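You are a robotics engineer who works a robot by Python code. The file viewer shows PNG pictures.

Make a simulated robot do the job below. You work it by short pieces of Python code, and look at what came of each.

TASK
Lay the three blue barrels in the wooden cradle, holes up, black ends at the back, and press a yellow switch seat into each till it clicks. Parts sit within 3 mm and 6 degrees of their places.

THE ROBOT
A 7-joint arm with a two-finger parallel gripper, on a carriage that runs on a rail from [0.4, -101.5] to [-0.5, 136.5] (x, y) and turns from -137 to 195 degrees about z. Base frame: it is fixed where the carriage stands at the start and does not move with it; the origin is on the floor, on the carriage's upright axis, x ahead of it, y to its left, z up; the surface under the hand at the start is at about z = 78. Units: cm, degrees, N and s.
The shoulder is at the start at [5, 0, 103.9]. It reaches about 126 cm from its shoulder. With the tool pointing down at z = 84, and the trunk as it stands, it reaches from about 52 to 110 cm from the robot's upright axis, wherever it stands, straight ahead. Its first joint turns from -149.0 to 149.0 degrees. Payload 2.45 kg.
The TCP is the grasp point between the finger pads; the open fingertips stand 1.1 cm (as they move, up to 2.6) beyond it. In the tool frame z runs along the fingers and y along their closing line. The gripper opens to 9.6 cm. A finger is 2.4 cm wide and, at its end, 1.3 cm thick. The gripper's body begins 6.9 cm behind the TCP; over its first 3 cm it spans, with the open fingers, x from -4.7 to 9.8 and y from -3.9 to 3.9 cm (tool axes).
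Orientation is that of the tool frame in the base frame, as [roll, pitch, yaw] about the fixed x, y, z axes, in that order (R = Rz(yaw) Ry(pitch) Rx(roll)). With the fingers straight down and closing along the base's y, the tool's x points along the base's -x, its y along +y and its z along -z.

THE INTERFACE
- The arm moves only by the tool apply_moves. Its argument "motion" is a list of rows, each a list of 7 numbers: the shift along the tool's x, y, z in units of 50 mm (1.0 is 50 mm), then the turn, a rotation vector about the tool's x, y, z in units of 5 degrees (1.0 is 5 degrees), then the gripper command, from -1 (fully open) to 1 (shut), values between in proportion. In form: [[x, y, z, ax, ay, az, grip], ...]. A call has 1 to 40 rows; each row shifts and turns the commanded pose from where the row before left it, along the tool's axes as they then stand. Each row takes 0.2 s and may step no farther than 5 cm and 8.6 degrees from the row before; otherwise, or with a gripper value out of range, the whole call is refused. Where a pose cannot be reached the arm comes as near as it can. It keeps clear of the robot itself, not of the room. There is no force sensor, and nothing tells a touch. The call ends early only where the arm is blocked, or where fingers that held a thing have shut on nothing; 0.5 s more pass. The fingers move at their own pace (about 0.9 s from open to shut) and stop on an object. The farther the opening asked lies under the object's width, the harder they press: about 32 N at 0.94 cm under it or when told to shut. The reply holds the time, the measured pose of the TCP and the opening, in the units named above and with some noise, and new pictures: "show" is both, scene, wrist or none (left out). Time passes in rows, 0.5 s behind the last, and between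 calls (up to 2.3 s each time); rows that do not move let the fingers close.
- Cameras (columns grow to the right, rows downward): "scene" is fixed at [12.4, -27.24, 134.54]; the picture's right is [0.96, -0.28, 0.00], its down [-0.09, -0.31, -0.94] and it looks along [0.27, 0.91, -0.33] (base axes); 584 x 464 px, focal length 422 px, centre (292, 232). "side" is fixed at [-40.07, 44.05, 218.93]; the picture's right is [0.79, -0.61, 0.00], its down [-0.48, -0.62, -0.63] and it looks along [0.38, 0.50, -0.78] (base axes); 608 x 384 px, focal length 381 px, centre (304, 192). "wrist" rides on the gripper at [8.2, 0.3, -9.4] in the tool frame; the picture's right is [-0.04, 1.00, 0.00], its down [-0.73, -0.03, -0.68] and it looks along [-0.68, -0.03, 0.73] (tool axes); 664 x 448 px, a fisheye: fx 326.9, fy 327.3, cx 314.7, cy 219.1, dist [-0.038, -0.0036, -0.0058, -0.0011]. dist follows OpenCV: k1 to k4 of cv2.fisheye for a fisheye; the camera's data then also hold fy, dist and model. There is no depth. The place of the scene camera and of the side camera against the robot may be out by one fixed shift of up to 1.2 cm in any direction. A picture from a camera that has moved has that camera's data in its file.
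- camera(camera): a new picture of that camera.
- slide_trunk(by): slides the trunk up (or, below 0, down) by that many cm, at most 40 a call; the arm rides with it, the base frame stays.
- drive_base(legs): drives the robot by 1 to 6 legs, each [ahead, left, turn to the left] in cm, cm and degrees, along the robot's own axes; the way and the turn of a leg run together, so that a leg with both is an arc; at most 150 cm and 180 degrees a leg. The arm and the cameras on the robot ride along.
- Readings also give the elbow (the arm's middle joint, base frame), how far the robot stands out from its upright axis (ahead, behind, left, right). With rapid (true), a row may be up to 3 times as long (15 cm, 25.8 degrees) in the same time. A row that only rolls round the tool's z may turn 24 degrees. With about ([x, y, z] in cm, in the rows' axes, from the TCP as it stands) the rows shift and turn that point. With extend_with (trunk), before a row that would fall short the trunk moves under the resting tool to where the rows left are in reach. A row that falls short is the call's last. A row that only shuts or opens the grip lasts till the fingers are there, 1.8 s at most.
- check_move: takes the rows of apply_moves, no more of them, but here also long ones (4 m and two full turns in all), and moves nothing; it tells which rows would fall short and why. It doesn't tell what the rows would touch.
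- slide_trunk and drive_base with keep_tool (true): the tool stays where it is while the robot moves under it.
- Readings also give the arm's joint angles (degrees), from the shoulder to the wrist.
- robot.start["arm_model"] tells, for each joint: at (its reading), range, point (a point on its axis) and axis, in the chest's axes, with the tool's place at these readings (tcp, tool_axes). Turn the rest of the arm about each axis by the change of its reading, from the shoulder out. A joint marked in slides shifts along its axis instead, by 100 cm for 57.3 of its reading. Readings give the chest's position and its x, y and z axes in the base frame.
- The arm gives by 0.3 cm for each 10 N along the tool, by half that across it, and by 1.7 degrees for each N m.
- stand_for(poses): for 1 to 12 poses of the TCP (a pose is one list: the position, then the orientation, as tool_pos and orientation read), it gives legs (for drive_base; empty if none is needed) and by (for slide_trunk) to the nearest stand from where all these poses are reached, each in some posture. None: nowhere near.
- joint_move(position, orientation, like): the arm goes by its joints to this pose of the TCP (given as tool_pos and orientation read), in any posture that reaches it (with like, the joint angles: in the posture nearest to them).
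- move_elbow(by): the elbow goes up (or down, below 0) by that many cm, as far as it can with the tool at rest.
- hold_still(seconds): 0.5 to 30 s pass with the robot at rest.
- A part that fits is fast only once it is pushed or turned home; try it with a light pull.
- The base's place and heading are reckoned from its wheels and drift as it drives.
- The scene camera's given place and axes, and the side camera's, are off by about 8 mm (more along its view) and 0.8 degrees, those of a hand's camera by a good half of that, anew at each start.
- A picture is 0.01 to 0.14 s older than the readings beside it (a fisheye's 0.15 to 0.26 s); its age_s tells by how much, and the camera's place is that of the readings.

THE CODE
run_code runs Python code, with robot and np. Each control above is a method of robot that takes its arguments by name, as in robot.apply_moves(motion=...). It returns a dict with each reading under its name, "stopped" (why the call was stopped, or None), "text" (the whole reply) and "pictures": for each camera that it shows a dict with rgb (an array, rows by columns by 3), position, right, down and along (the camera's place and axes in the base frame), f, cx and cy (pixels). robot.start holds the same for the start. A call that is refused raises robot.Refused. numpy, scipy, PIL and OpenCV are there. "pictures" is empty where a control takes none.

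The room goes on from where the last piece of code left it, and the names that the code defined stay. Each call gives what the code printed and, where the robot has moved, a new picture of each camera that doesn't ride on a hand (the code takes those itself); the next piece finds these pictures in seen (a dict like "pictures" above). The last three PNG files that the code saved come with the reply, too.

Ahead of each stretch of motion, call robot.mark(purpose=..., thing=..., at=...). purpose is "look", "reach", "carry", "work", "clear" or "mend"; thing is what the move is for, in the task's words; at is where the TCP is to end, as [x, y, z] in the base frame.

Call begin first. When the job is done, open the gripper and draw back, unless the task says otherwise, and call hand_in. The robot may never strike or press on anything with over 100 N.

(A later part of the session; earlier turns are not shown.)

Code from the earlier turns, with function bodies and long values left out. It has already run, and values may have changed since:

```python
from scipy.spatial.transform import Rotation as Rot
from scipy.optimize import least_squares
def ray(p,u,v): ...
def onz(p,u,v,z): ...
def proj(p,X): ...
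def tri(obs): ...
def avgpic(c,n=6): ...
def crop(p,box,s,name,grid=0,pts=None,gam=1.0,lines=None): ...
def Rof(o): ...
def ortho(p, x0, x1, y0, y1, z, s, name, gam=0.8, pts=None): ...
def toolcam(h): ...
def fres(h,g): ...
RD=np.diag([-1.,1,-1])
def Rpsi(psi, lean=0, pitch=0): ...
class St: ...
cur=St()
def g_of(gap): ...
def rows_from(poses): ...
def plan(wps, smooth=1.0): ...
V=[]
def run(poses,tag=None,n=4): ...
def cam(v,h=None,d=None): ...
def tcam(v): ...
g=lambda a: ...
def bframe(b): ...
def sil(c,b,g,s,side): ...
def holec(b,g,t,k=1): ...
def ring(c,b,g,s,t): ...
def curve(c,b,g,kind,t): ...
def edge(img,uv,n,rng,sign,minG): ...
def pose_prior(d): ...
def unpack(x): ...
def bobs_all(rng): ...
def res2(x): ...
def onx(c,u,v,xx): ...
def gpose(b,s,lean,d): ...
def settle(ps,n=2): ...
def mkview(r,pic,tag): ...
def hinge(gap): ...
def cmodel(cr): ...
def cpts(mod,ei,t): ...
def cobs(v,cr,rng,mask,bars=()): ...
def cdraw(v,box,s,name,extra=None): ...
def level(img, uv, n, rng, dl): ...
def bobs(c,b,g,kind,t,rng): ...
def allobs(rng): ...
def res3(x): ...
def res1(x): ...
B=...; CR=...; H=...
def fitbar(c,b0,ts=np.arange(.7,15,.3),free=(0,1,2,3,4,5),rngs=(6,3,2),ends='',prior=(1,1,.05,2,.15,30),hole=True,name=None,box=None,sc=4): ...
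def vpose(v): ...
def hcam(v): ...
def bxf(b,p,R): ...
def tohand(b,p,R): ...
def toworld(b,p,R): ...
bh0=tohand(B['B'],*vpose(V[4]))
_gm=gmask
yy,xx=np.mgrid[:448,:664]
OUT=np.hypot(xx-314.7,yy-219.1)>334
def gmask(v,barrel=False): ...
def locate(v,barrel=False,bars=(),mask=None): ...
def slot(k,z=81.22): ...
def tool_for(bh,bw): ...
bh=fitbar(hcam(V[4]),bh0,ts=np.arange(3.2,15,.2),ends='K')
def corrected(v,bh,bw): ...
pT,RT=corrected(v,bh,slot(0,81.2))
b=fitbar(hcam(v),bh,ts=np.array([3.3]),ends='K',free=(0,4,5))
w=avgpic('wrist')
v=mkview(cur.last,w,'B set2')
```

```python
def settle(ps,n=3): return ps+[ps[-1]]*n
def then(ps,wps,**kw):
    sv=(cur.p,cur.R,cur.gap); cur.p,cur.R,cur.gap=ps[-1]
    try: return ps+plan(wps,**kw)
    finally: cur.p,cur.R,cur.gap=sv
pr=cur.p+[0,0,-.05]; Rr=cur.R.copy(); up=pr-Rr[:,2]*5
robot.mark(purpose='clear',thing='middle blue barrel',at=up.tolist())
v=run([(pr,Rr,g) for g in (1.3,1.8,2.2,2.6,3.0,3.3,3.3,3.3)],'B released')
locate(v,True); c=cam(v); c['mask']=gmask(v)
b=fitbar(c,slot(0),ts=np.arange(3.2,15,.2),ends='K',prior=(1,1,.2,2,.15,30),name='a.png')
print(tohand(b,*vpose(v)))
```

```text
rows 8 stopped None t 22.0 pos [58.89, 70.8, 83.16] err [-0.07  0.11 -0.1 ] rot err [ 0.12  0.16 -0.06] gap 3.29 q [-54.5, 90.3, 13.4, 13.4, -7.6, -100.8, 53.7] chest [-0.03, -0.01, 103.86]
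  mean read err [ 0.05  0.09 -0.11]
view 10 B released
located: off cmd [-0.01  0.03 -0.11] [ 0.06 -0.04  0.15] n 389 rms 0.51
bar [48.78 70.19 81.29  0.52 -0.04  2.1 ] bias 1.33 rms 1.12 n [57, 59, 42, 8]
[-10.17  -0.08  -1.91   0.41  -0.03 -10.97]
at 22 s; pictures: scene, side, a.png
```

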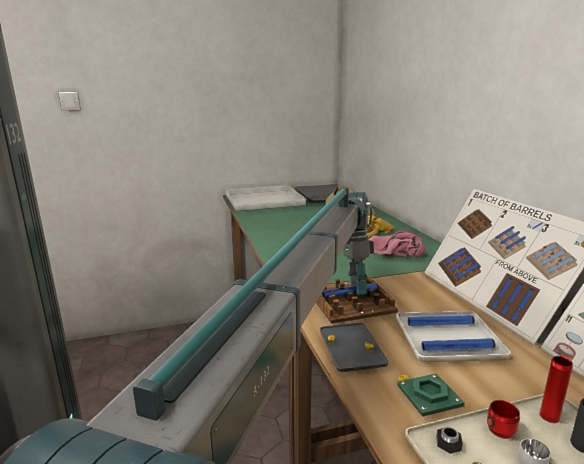

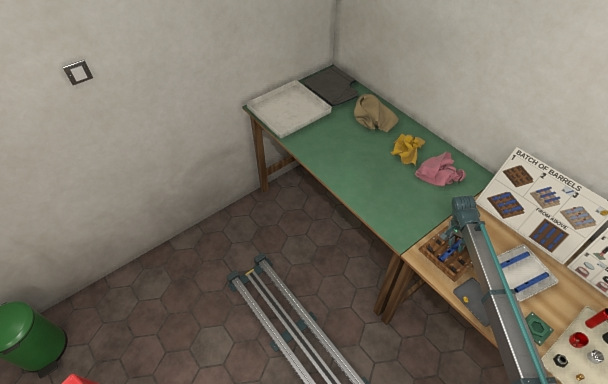

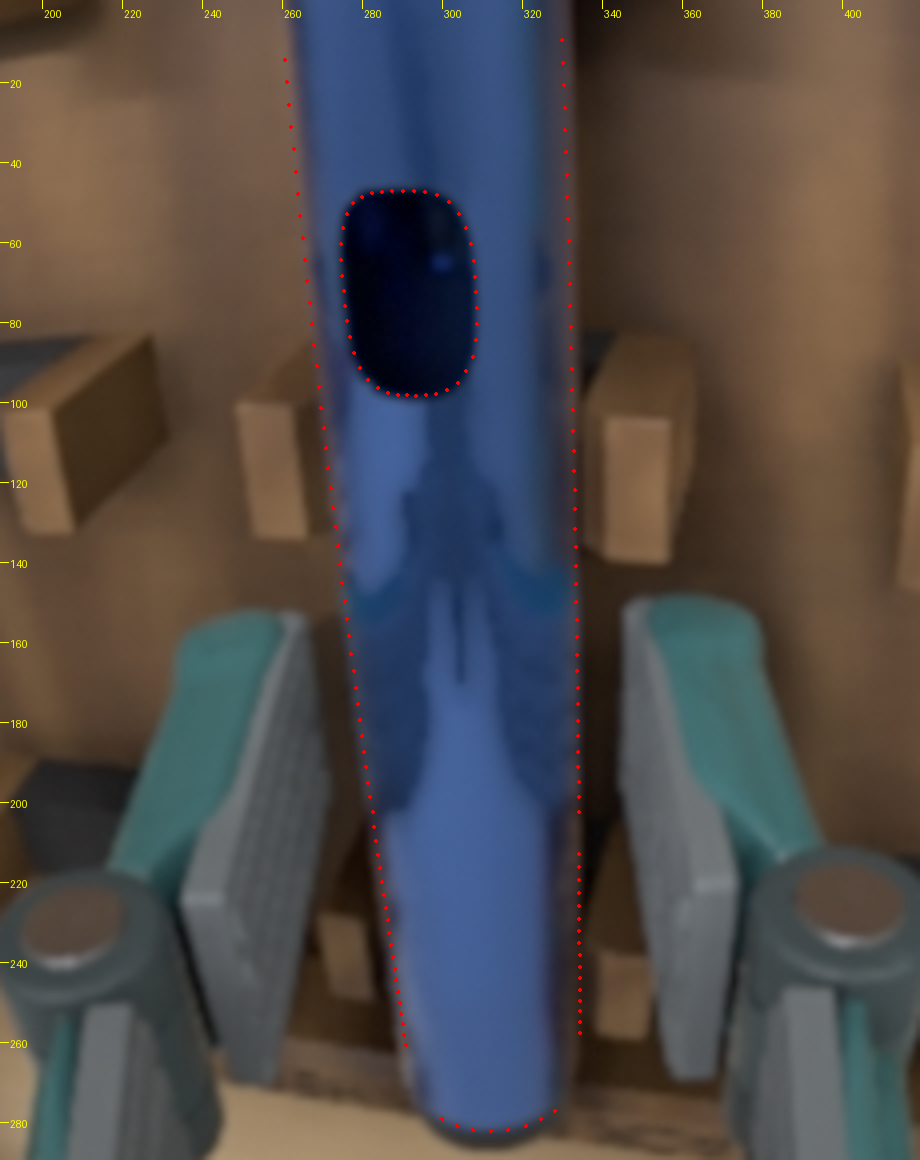

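```python
pg,Rg=gpose(B['C'],10.2,-5,.55); print(pg)
robot.mark(purpose='reach',thing='second blue barrel',at=pg.tolist())
up=cur.p-cur.R[:,2]*4.5
ps=settle(plan([(up,cur.R,3.3,1.5),(pg-Rg[:,2]*6.0,Rg,3.3,3.5),(pg-Rg[:,2]*2.3,Rg,3.3,2)]))
print(robot.check_move(motion=rows_from(ps))['text'])
v=run(ps,'C near')
c=cam(v); c['mask']=gmask(v)
b=fitbar(c,B['C'],ts=np.arange(3.6,15,.2),name='a.png',ends='K'); print(B['C'],gpose(b,10.2,-5,.55)[0]-(v.p-v.pc))
```

```text
[75.19 51.59 81.56]
every row is in reach
rows 18 stopped None t 25.7 pos [75.18, 51.69, 83.72] err [-0.06 -0.1  -0.13] rot err [-0.17  0.15  0.05] gap 3.29 q [-37.2, 90.9, 12.2, 12.2, -3.2, -95.0, 50.8] chest [-0.03, -0.01, 103.86]
  mean read err [-0.01 -0.04 -0.12]
view 11 C near
bar [ 65.27  53.98  79.57 -14.27   0.05  21.27] bias 1.37 rms 0.27 n [57, 57, 42, 8]
[ 65.25  53.87  79.49 -13.95   0.02  23.56] [75.2  51.65 81.71]
at 26 s; pictures: scene, side, a.png
```

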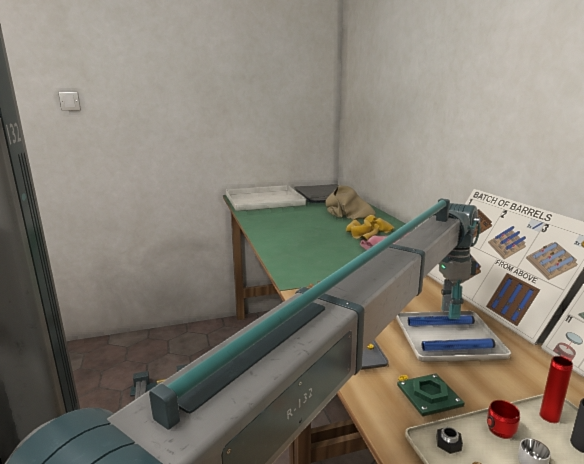

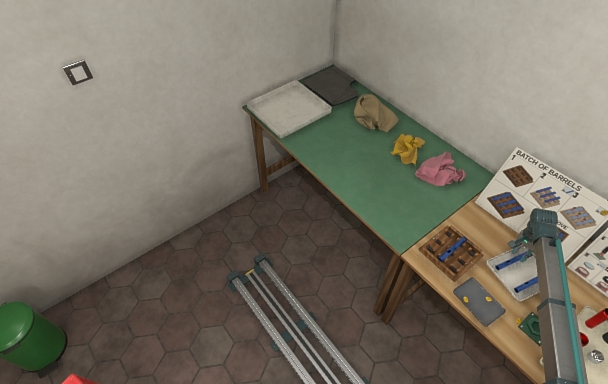

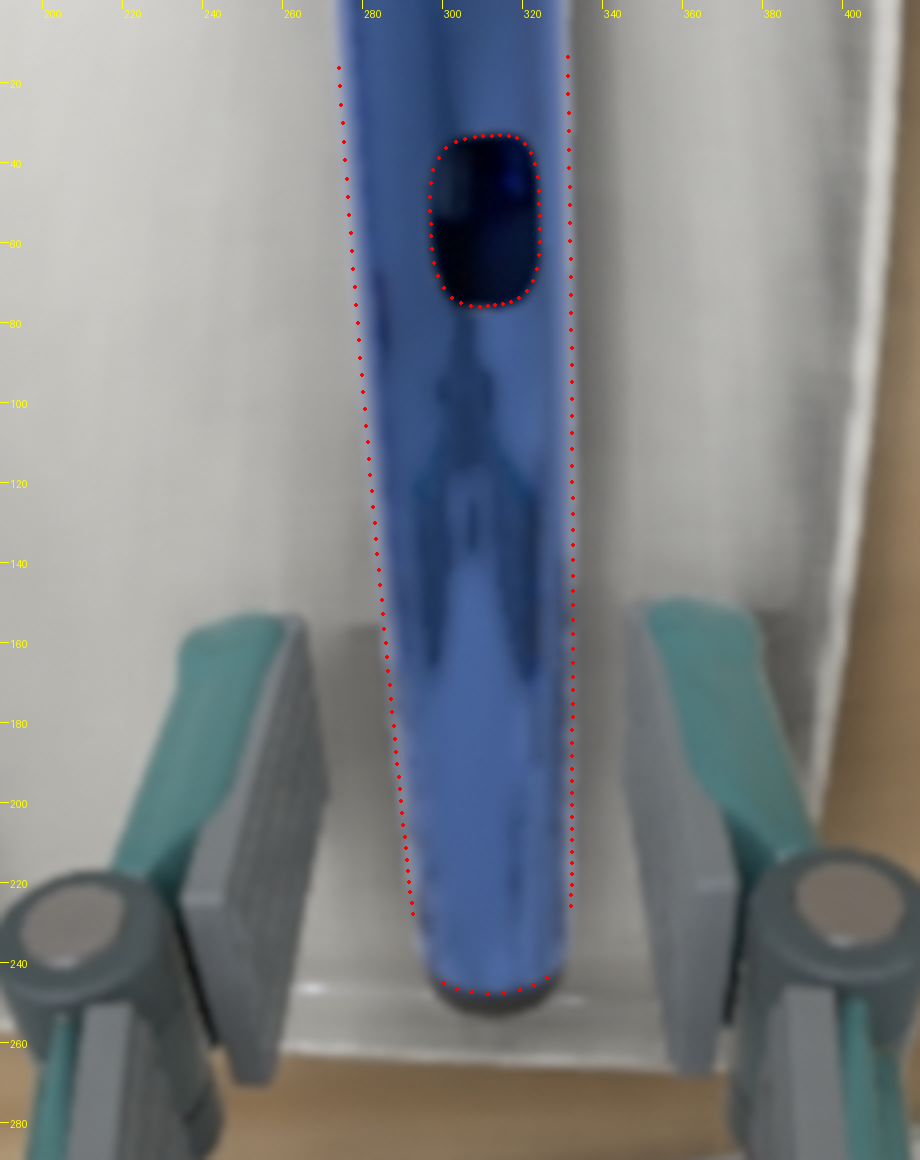

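```python
pg=np.array([75.2,51.65,81.68]); Rg=Rpsi(-14.2,-5)
ps=plan([(pg,Rg,2.9,1.2)])+[(pg,Rg,g) for g in (2.55,2.2,1.8,1.3,1.3,1.3)]
v=run(ps,'C grip')
bh=fitbar(hcam(v),tohand(b,*vpose(v)),ts=np.arange(3.2,15,.2),ends='K',name='a.png')
pT,RT=tool_for(bh,slot(1,81.26)); print(pT,Rot.from_matrix(RT@RD).as_euler('ZYX',degrees=True))
ps=settle(plan([(pg+[0,0,4.5],Rg,1.3,1.5),((pg+pT)/2+[0,0,6.3],Rpsi(-7,6),1.3,3.5),(pT+[0,0,5.3],RT,1.3,3.5),(pT+[0,0,1.9],RT,1.3,1.5)]))
print(len(ps),robot.check_move(motion=rows_from(ps))['text'])
```

```text
rows 10 stopped None t 28.5 pos [75.25, 51.69, 81.56] err [ 0.05  0.04 -0.12] rot err [-0.17  0.15 -0.2 ] gap 2.24 q [-37.2, 89.5, 12.3, 12.3, -3.1, -93.7, 51.5] chest [-0.03, -0.01, 103.86]
  mean read err [ 0.17  0.07 -0.11]
view 12 C grip
bar [-10.22   0.03  -2.    -0.15   0.17  16.33] bias 1.33 rms 0.39 n [28, 36, 42, 8]
[58.95 75.71 83.21] [ 0.31 -0.2  16.33]
19 every row is in reach
at 29 s; pictures: scene, side, a.png
```

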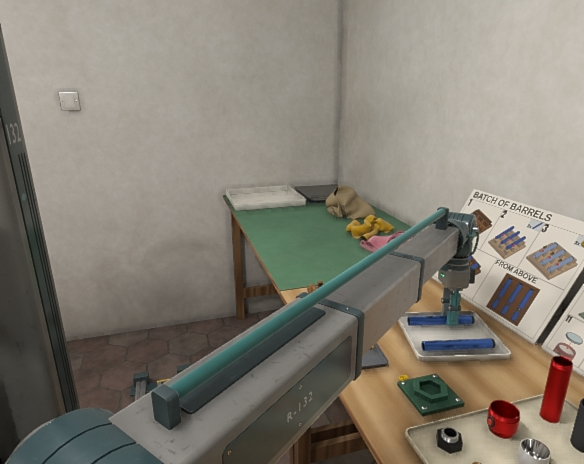

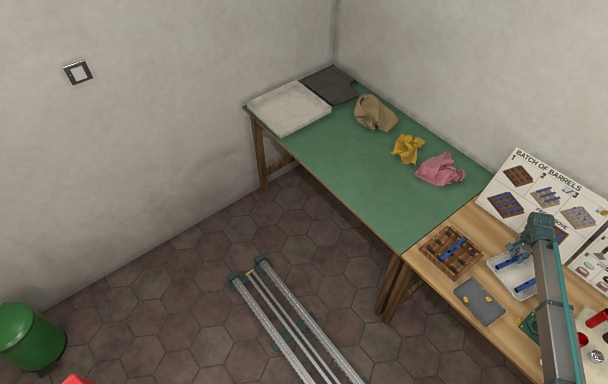

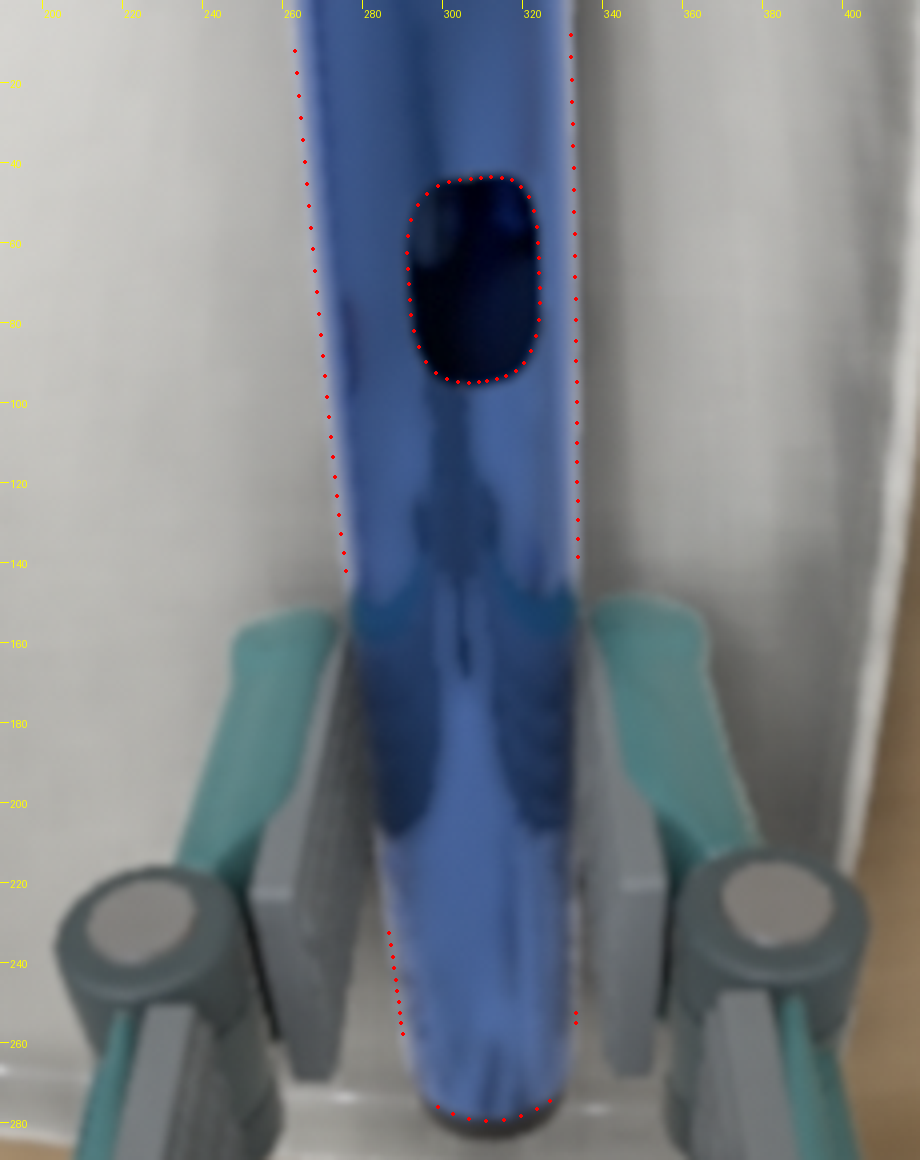

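```python
robot.mark(purpose='carry',thing='second blue barrel',at=pT.tolist())
v=run(ps,'C low')
locate(v,True,bars=(0,)); b=fitbar(hcam(v),bh,ts=np.array([3.3]),ends='K',free=(0,4,5)); print(toworld(b,*vpose(v)),slot(1))
c=cam(v); c['mask']=v.mask; fitbar(c,slot(0,81.26),ts=np.array([3.3]),free=(0,5))
cdraw(v,(40,0,480,320),3,'a.png')
```

```text
rows 19 stopped None t 32.4 pos [58.93, 75.72, 85.05] err [-0.02  0.01 -0.06] rot err [-0.13 -0.2  -0.01] gap 2.24 q [-52.3, 91.3, 12.1, 12.1, 9.8, -78.3, 51.1] chest [-0.03, -0.01, 103.86]
  mean read err [-0.01 -0.02 -0.04]
view 13 C low
located: off cmd [-0.    0.07 -0.06] [-0.11 -0.37  0.07] n 277 rms 0.48
bar [-10.21   0.03  -2.    -0.15   0.17  16.23] bias 1.17 rms 0.51 n [1, 1, 42, 8]
[48.74 76.3  83.03  0.28 -0.37  0.01] [48.73 76.25 81.22  0.21  0.    0.  ]
bar [48.79 70.25 81.26  0.21  0.   -0.47] bias 0.99 rms 0.49 n [1, 1, 42]
at 32 s; pictures: scene, side, a.png
```

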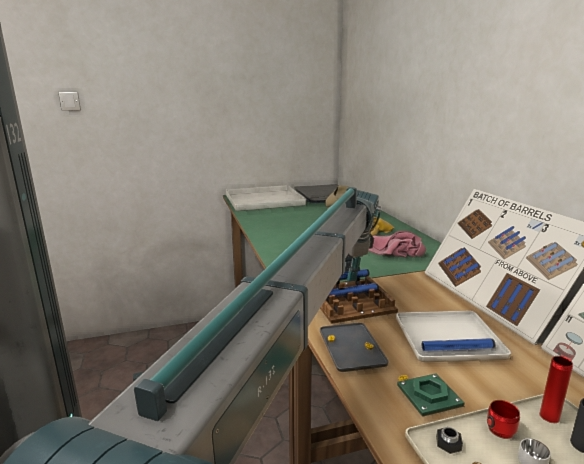

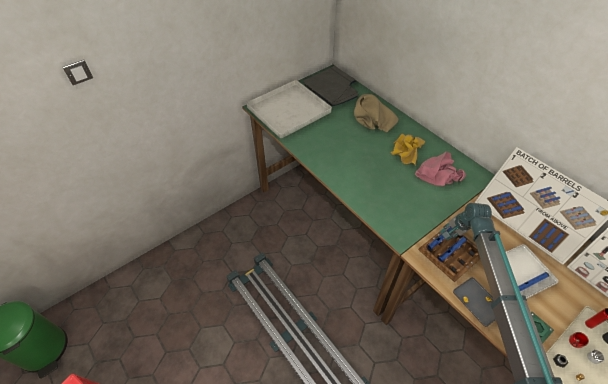

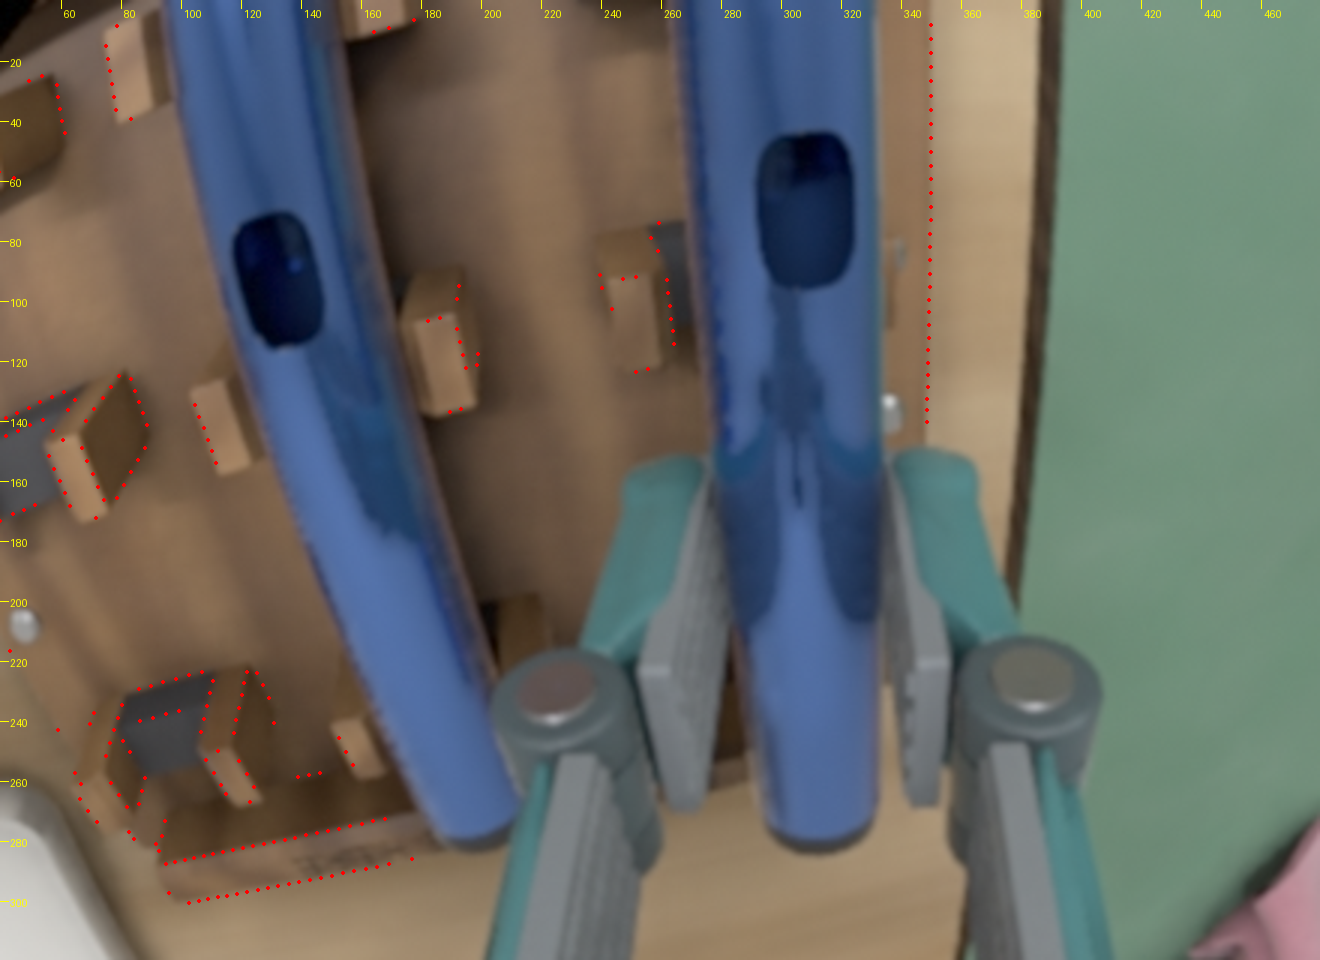

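```python
bh=b.copy(); bh[4]=.1
pT,RT=corrected(v,bh,slot(1,81.25)); print(pT)
v=run(settle(plan([(pT,RT,1.3,.6)])),'C set')
locate(v,True,bars=(0,)); b=fitbar(hcam(v),bh,ts=np.array([3.3]),ends='K',free=(0,4,5)); bw=toworld(b,*vpose(v)); print(bw,slot(1))
if abs(bw[2]-81.25)<.15 and abs(bw[4])<.6 and abs(bw[5])<2:
    pr=cur.p.copy(); Rr=cur.R.copy(); robot.mark(purpose='clear',thing='second blue barrel',at=(pr-Rr[:,2]*4.5).tolist())
    v=run([(pr,Rr,g) for g in (1.8,2.2,2.6,3.0,3.3,3.3,3.3)],'C released')
    locate(v,True,bars=(0,)); c=cam(v); c['mask']=gmask(v); fitbar(c,slot(1,81.26),ts=np.array([3.3]),free=(0,4,5),ends='K',name='a.png')
else: cdraw(v,(40,0,480,320),3,'a.png')
```

```text
[58.95 75.65 83.25]
rows 9 stopped None t 34.3 pos [58.91, 75.66, 83.2] err [-0.04  0.01 -0.05] rot err [ 0.17 -0.13  0.05] gap 2.24 q [-52.2, 90.1, 12.0, 12.0, 10.4, -77.4, 50.8] chest [-0.03, -0.01, 103.86]
  mean read err [0.03 0.04 0.08]
view 14 C set
located: off cmd [-0.05  0.05  0.04] [ 0.03 -0.35  0.07] n 300 rms 0.51
bar [-10.22   0.03  -2.    -0.15   0.15  16.24] bias 1.12 rms 0.56 n [1, 1, 42, 8]
[48.68 76.23 81.36  0.22  0.06 -0.12] [48.73 76.25 81.22  0.21  0.    0.  ]
rows 7 stopped None t 36.5 pos [58.87, 75.66, 83.24] err [-0.08  0.01 -0.01] rot err [ 0.17 -0.13  0.05] gap 3.21 q [-52.2, 90.1, 12.0, 12.0, 10.3, -77.3, 50.8] chest [-0.03, -0.01, 103.86]
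  mean read err [0.02 0.05 0.01]
view 15 C released
located: off cmd [-0.08  0.05 -0.03] [ 0.05 -0.36  0.07] n 302 rms 0.53
bar [48.68 76.25 81.26  0.21 -0.23 -0.56] bias 1.11 rms 0.66 n [1, 1, 42, 8]
at 37 s; pictures: scene, side, a.png
```

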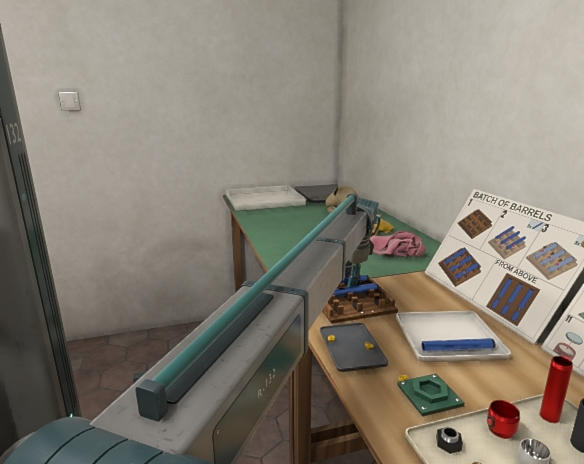

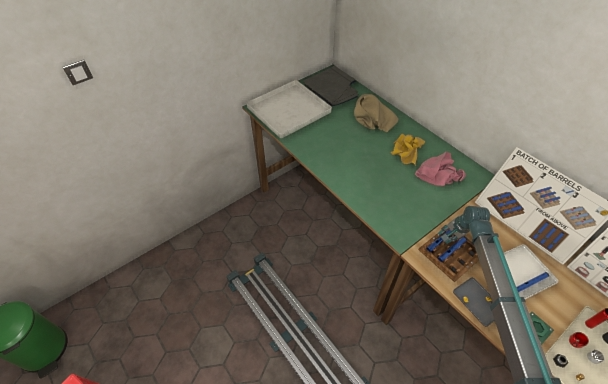

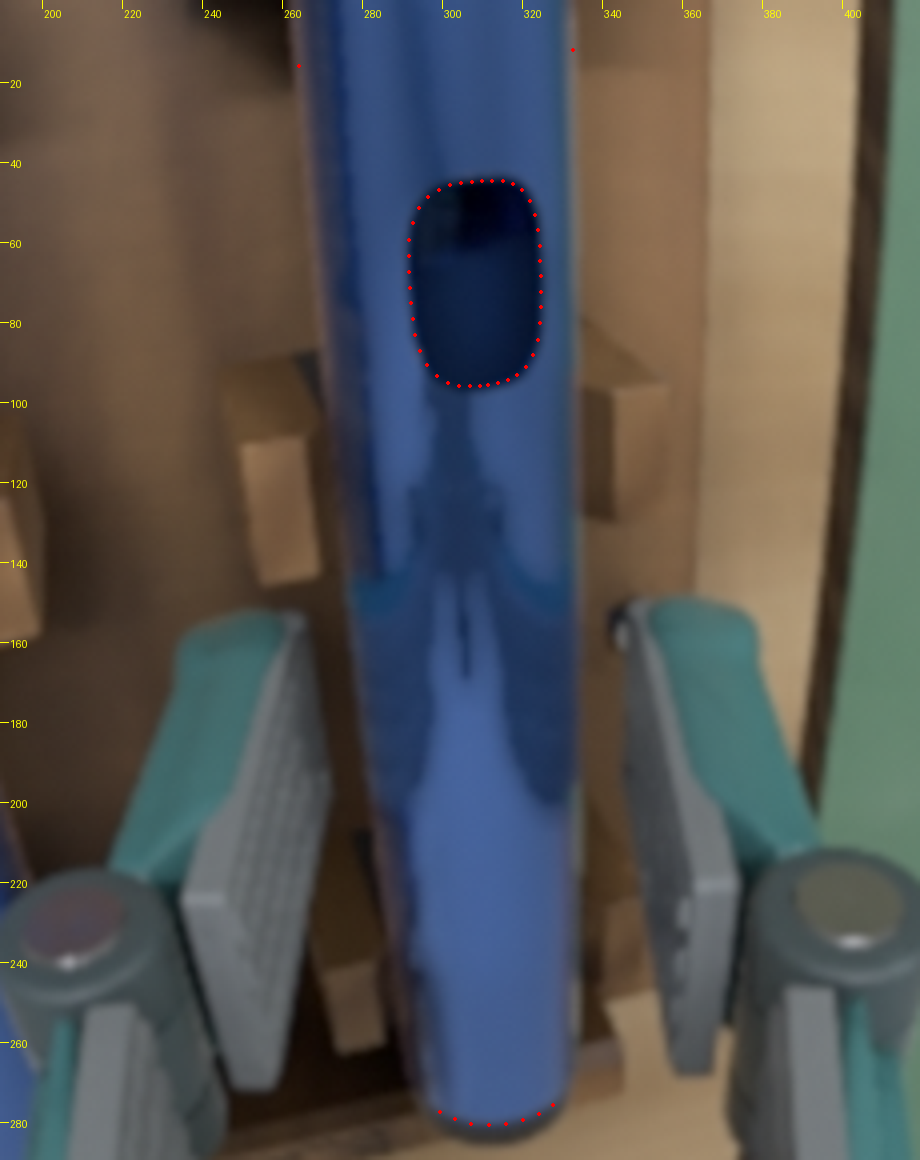

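```python
pg,Rg=gpose(B['A'],10.2,-6,.55); pg+=[0,.05,.1]
robot.mark(purpose='reach',thing='third blue barrel',at=pg.tolist())
up=cur.p-cur.R[:,2]*5
ps=settle(plan([(up,cur.R,3.3,1.5),(pg-Rg[:,2]*6.0,Rg,3.3,3.8),(pg-Rg[:,2]*2.3,Rg,3.3,2)]))
print(robot.check_move(motion=rows_from(ps))['text'])
v=run(ps,'A near')
c=cam(v); c['mask']=gmask(v)
b=fitbar(c,B['A'],ts=np.arange(3.6,15,.2),name='a.png',ends='K'); print(B['A'],gpose(b,10.2,-6,.55)[0]-(v.p-v.pc))
```

```text
every row is in reach
rows 20 stopped None t 40.6 pos [72.81, 41.7, 83.84] err [ 0.05 -0.17 -0.13] rot err [ 0.17 -0.14 -0.01] gap 3.21 q [-32.8, 91.1, 10.1, 10.1, -4.1, -95.2, 45.6] chest [-0.03, -0.01, 103.86]
  mean read err [ 0.11 -0.15 -0.13]
view 16 A near
bar [ 62.69  43.69  79.54 -13.15   0.05  28.17] bias 1.36 rms 0.27 n [57, 57, 37, 8]
[ 62.72  43.68  79.5  -13.09  -0.03  29.4 ] [72.63 41.64 81.69]
at 41 s; pictures: scene, side, a.png
```

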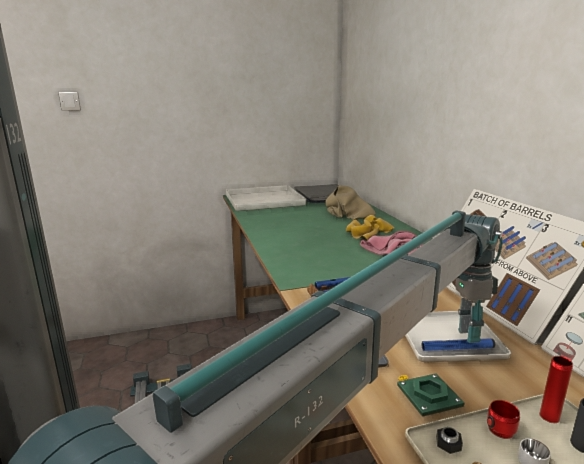

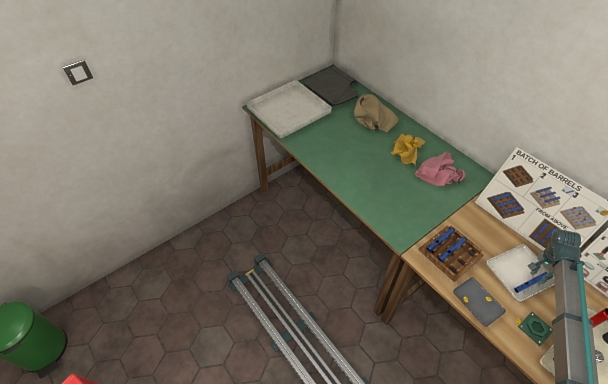

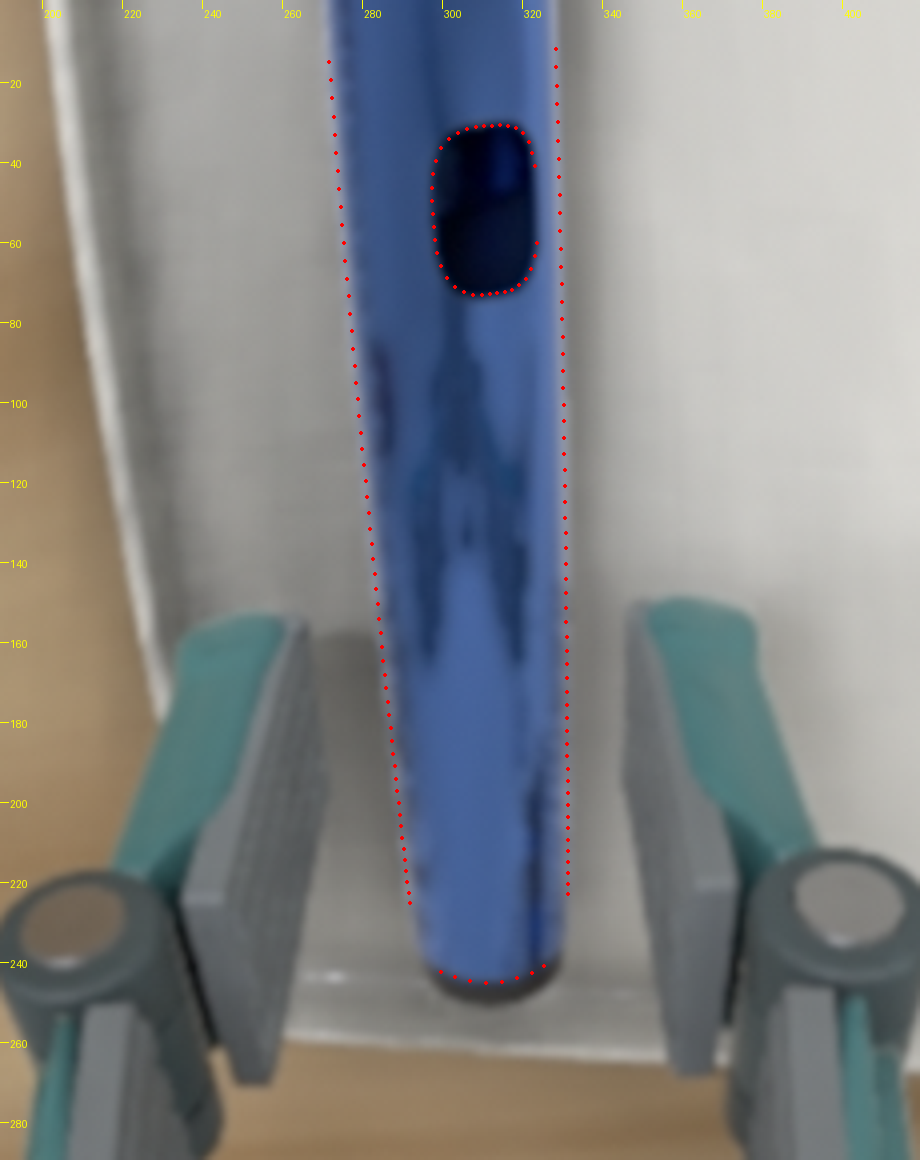

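```python
pg=np.array([72.63,41.64,81.68]); Rg=Rpsi(-13.1,-6)
v=run(plan([(pg,Rg,2.9,1.2)])+[(pg,Rg,g) for g in (2.55,2.2,1.8,1.3,1.3,1.3)],'A grip')
bh=fitbar(hcam(v),tohand(b,*vpose(v)),ts=np.arange(3.2,15,.2),ends='K',name='b.png',sc=3)
pT,RT=tool_for(bh,slot(-1,81.29)); print(pT,Rot.from_matrix(RT@RD).as_euler('ZYX',degrees=True))
ps=settle(plan([(pg+[0,0,4.5],Rg,1.3,1.5),((pg+pT)/2+[0,0,5.8],Rpsi(-6,8),1.3,3.5),(pT+[0,0,4.8],RT,1.3,3.5),(pT+[0,0,1.9],RT,1.3,1.5)]))
ck=robot.check_move(motion=rows_from(ps))['text']; print(len(ps),ck)
if 'every row' in ck and 2.1<v.gap<2.4 and abs(bh[5]-22)<5:
    robot.mark(purpose='carry',thing='third blue barrel',at=pT.tolist())
    v=run(ps,'A low')
    locate(v,True,bars=(0,1)); b=fitbar(hcam(v),bh,ts=np.array([3.3]),ends='K',free=(0,4,5)); print(toworld(b,*vpose(v)),slot(-1))
    cdraw(v,(0,0,664,448),2,'a.png')
```

```text
rows 10 stopped None t 43.7 pos [72.69, 41.69, 81.53] err [ 0.06  0.05 -0.15] rot err [ 0.19 -0.05 -0.  ] gap 2.23 q [-32.7, 89.5, 10.0, 10.0, -4.1, -93.6, 45.7] chest [-0.03, -0.01, 103.86]
  mean read err [ 0.07  0.1  -0.11]
view 17 A grip
bar [-10.15  -0.01  -2.03   0.06   0.16  23.71] bias 1.42 rms 0.36 n [26, 35, 34, 8]
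[58.92 63.45 83.17] [ 0.09 -0.12 23.71]
18 every row is in reach
rows 18 stopped None t 47.4 pos [59.07, 63.49, 85.04] err [ 0.15  0.04 -0.03] rot err [-0.01  0.22 -0.09] gap 2.23 q [-45.4, 90.8, 8.9, 8.9, 17.1, -74.0, 43.2] chest [-0.03, -0.01, 103.86]
  mean read err [ 0.18  0.1  -0.03]
view 18 A low
located: off cmd [0.05 0.04 0.07] [ 0.03 -0.16 -0.06] n 89 rms 0.53
bar [-10.15  -0.01  -2.03   0.06   0.13  23.47] bias 1.15 rms 0.58 n [1, 1, 34, 8]
[48.83 64.3  83.23  0.14 -0.19 -0.27] [48.78 64.25 81.22  0.21  0.    0.  ]
at 47 s; pictures: scene, side, b.png, a.png
```

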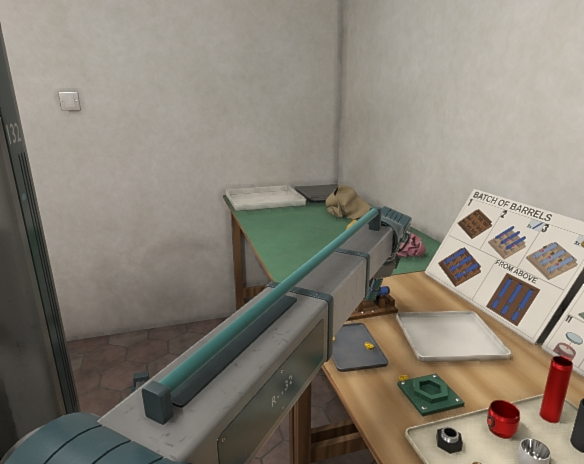

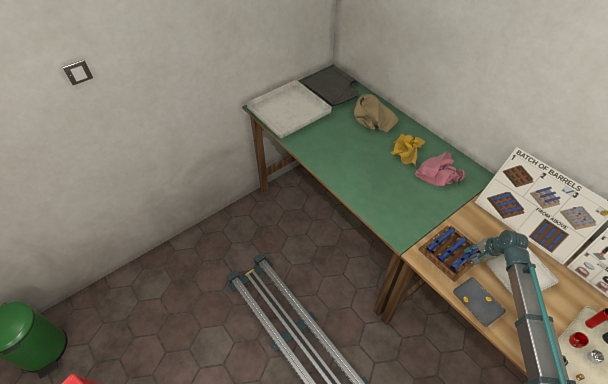

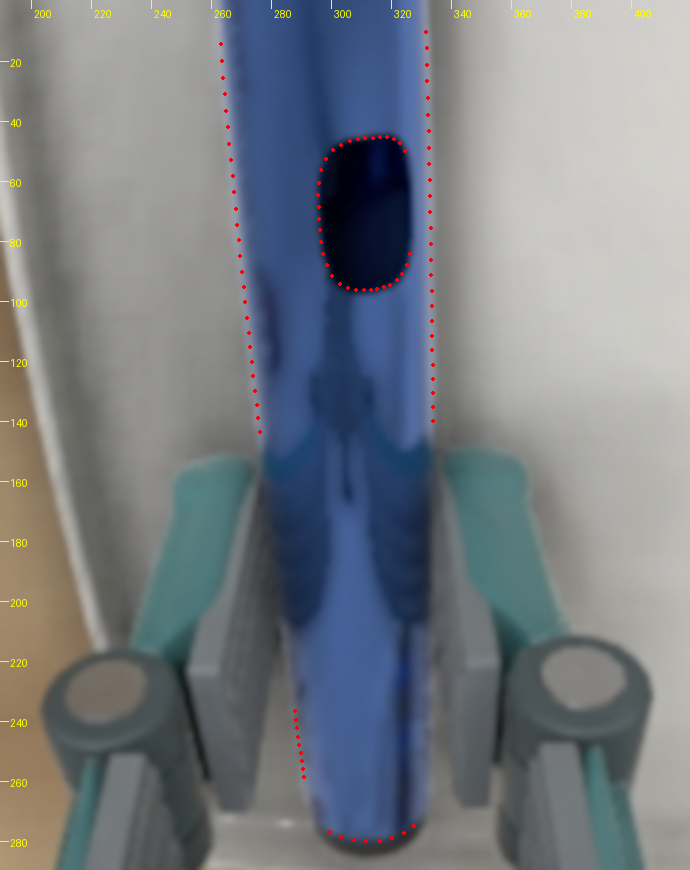

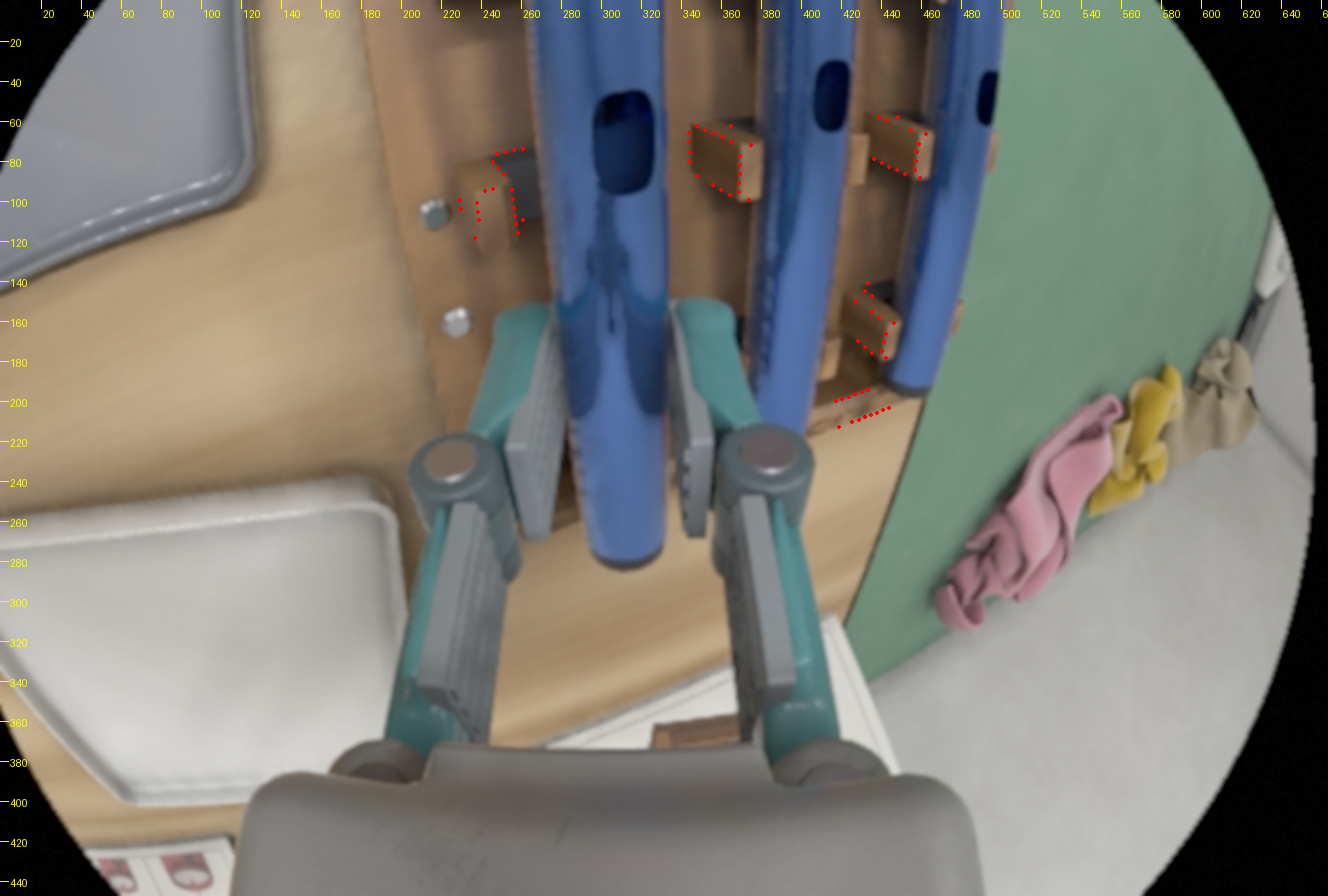

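```python
bh=b.copy(); bh[4]=.1
pT,RT=corrected(v,bh,slot(-1,81.31)); print(pT)
v=run(settle(plan([(pT,RT,1.3,.6)])),'A set')
locate(v,True,bars=(0,1)); b=fitbar(hcam(v),bh,ts=np.array([3.3]),ends='K',free=(0,4,5)); bw=toworld(b,*vpose(v)); print(bw,slot(-1))
if abs(bw[2]-81.3)<.15 and abs(bw[4])<.6 and abs(bw[5])<2:
    pr=cur.p.copy(); Rr=cur.R.copy(); robot.mark(purpose='clear',thing='third blue barrel',at=(pr-Rr[:,2]*5).tolist())
    v=run([(pr,Rr,g) for g in (1.8,2.2,2.6,3.1,3.1,3.1)],'A released')
    locate(v,True,bars=(0,1)); c=cam(v); c['mask']=gmask(v)
    for k in (1,0,-1): fitbar(c,slot(k,81.29),ts=np.array([3.3]),free=(0,4,5),ends='K' if k else '',name='a.png',box=(190,0,520,290))
else: cdraw(v,(40,0,480,320),3,'a.png')
ortho(cam(V[1]),41,57,38,60,79,55,'b.png');
ortho(cam(V[2]),48,62,28,42,78.8,70,'c.png');
```

```text
[58.87 63.42 83.11]
rows 9 stopped None t 49.3 pos [58.88, 63.39, 83.19] err [ 0.01 -0.03  0.08] rot err [ 0.07 -0.09 -0.38] gap 2.23 q [-45.5, 89.4, 8.8, 8.8, 16.9, -73.0, 43.0] chest [-0.04, -0.02, 103.87]
  mean read err [0.   0.   0.19]
view 19 A set
located: off cmd [-0.03  0.    0.07] [-0.05 -0.38 -0.13] n 106 rms 0.52
bar [-10.15  -0.01  -2.03   0.06   0.13  23.42] bias 0.93 rms 0.63 n [1, 1, 34, 8]
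[48.71 64.22 81.27  0.15 -0.19  0.04] [48.78 64.25 81.22  0.21  0.    0.  ]
rows 6 stopped None t 51.3 pos [58.8, 63.48, 83.17] err [-0.07  0.06  0.06] rot err [ 0.07 -0.09 -0.28] gap 3.02 q [-45.5, 89.3, 8.8, 8.8, 16.9, -72.9, 42.9] chest [-0.03, -0.01, 103.86]
  mean read err [0.03 0.03 0.05]
view 20 A released
located: off cmd [-0.04 -0.02 -0.06] [ 0.02 -0.33 -0.11] n 109 rms 0.56
bar [48.67 76.25 81.29  0.21 -0.03 -0.87] bias 0.38 rms 0.52 n [1, 1, 17, 8]
bar [48.78 70.25 81.29  0.21 -0.03 -2.61] bias 1.05 rms 0.53 n [1, 1, 24]
bar [48.7  64.25 81.29  0.21 -0.14 -3.5 ] bias -0.25 rms 0.57 n [1, 1, 42, 8]
at 51 s; pictures: scene, side, a.png, b.png, c.png
```

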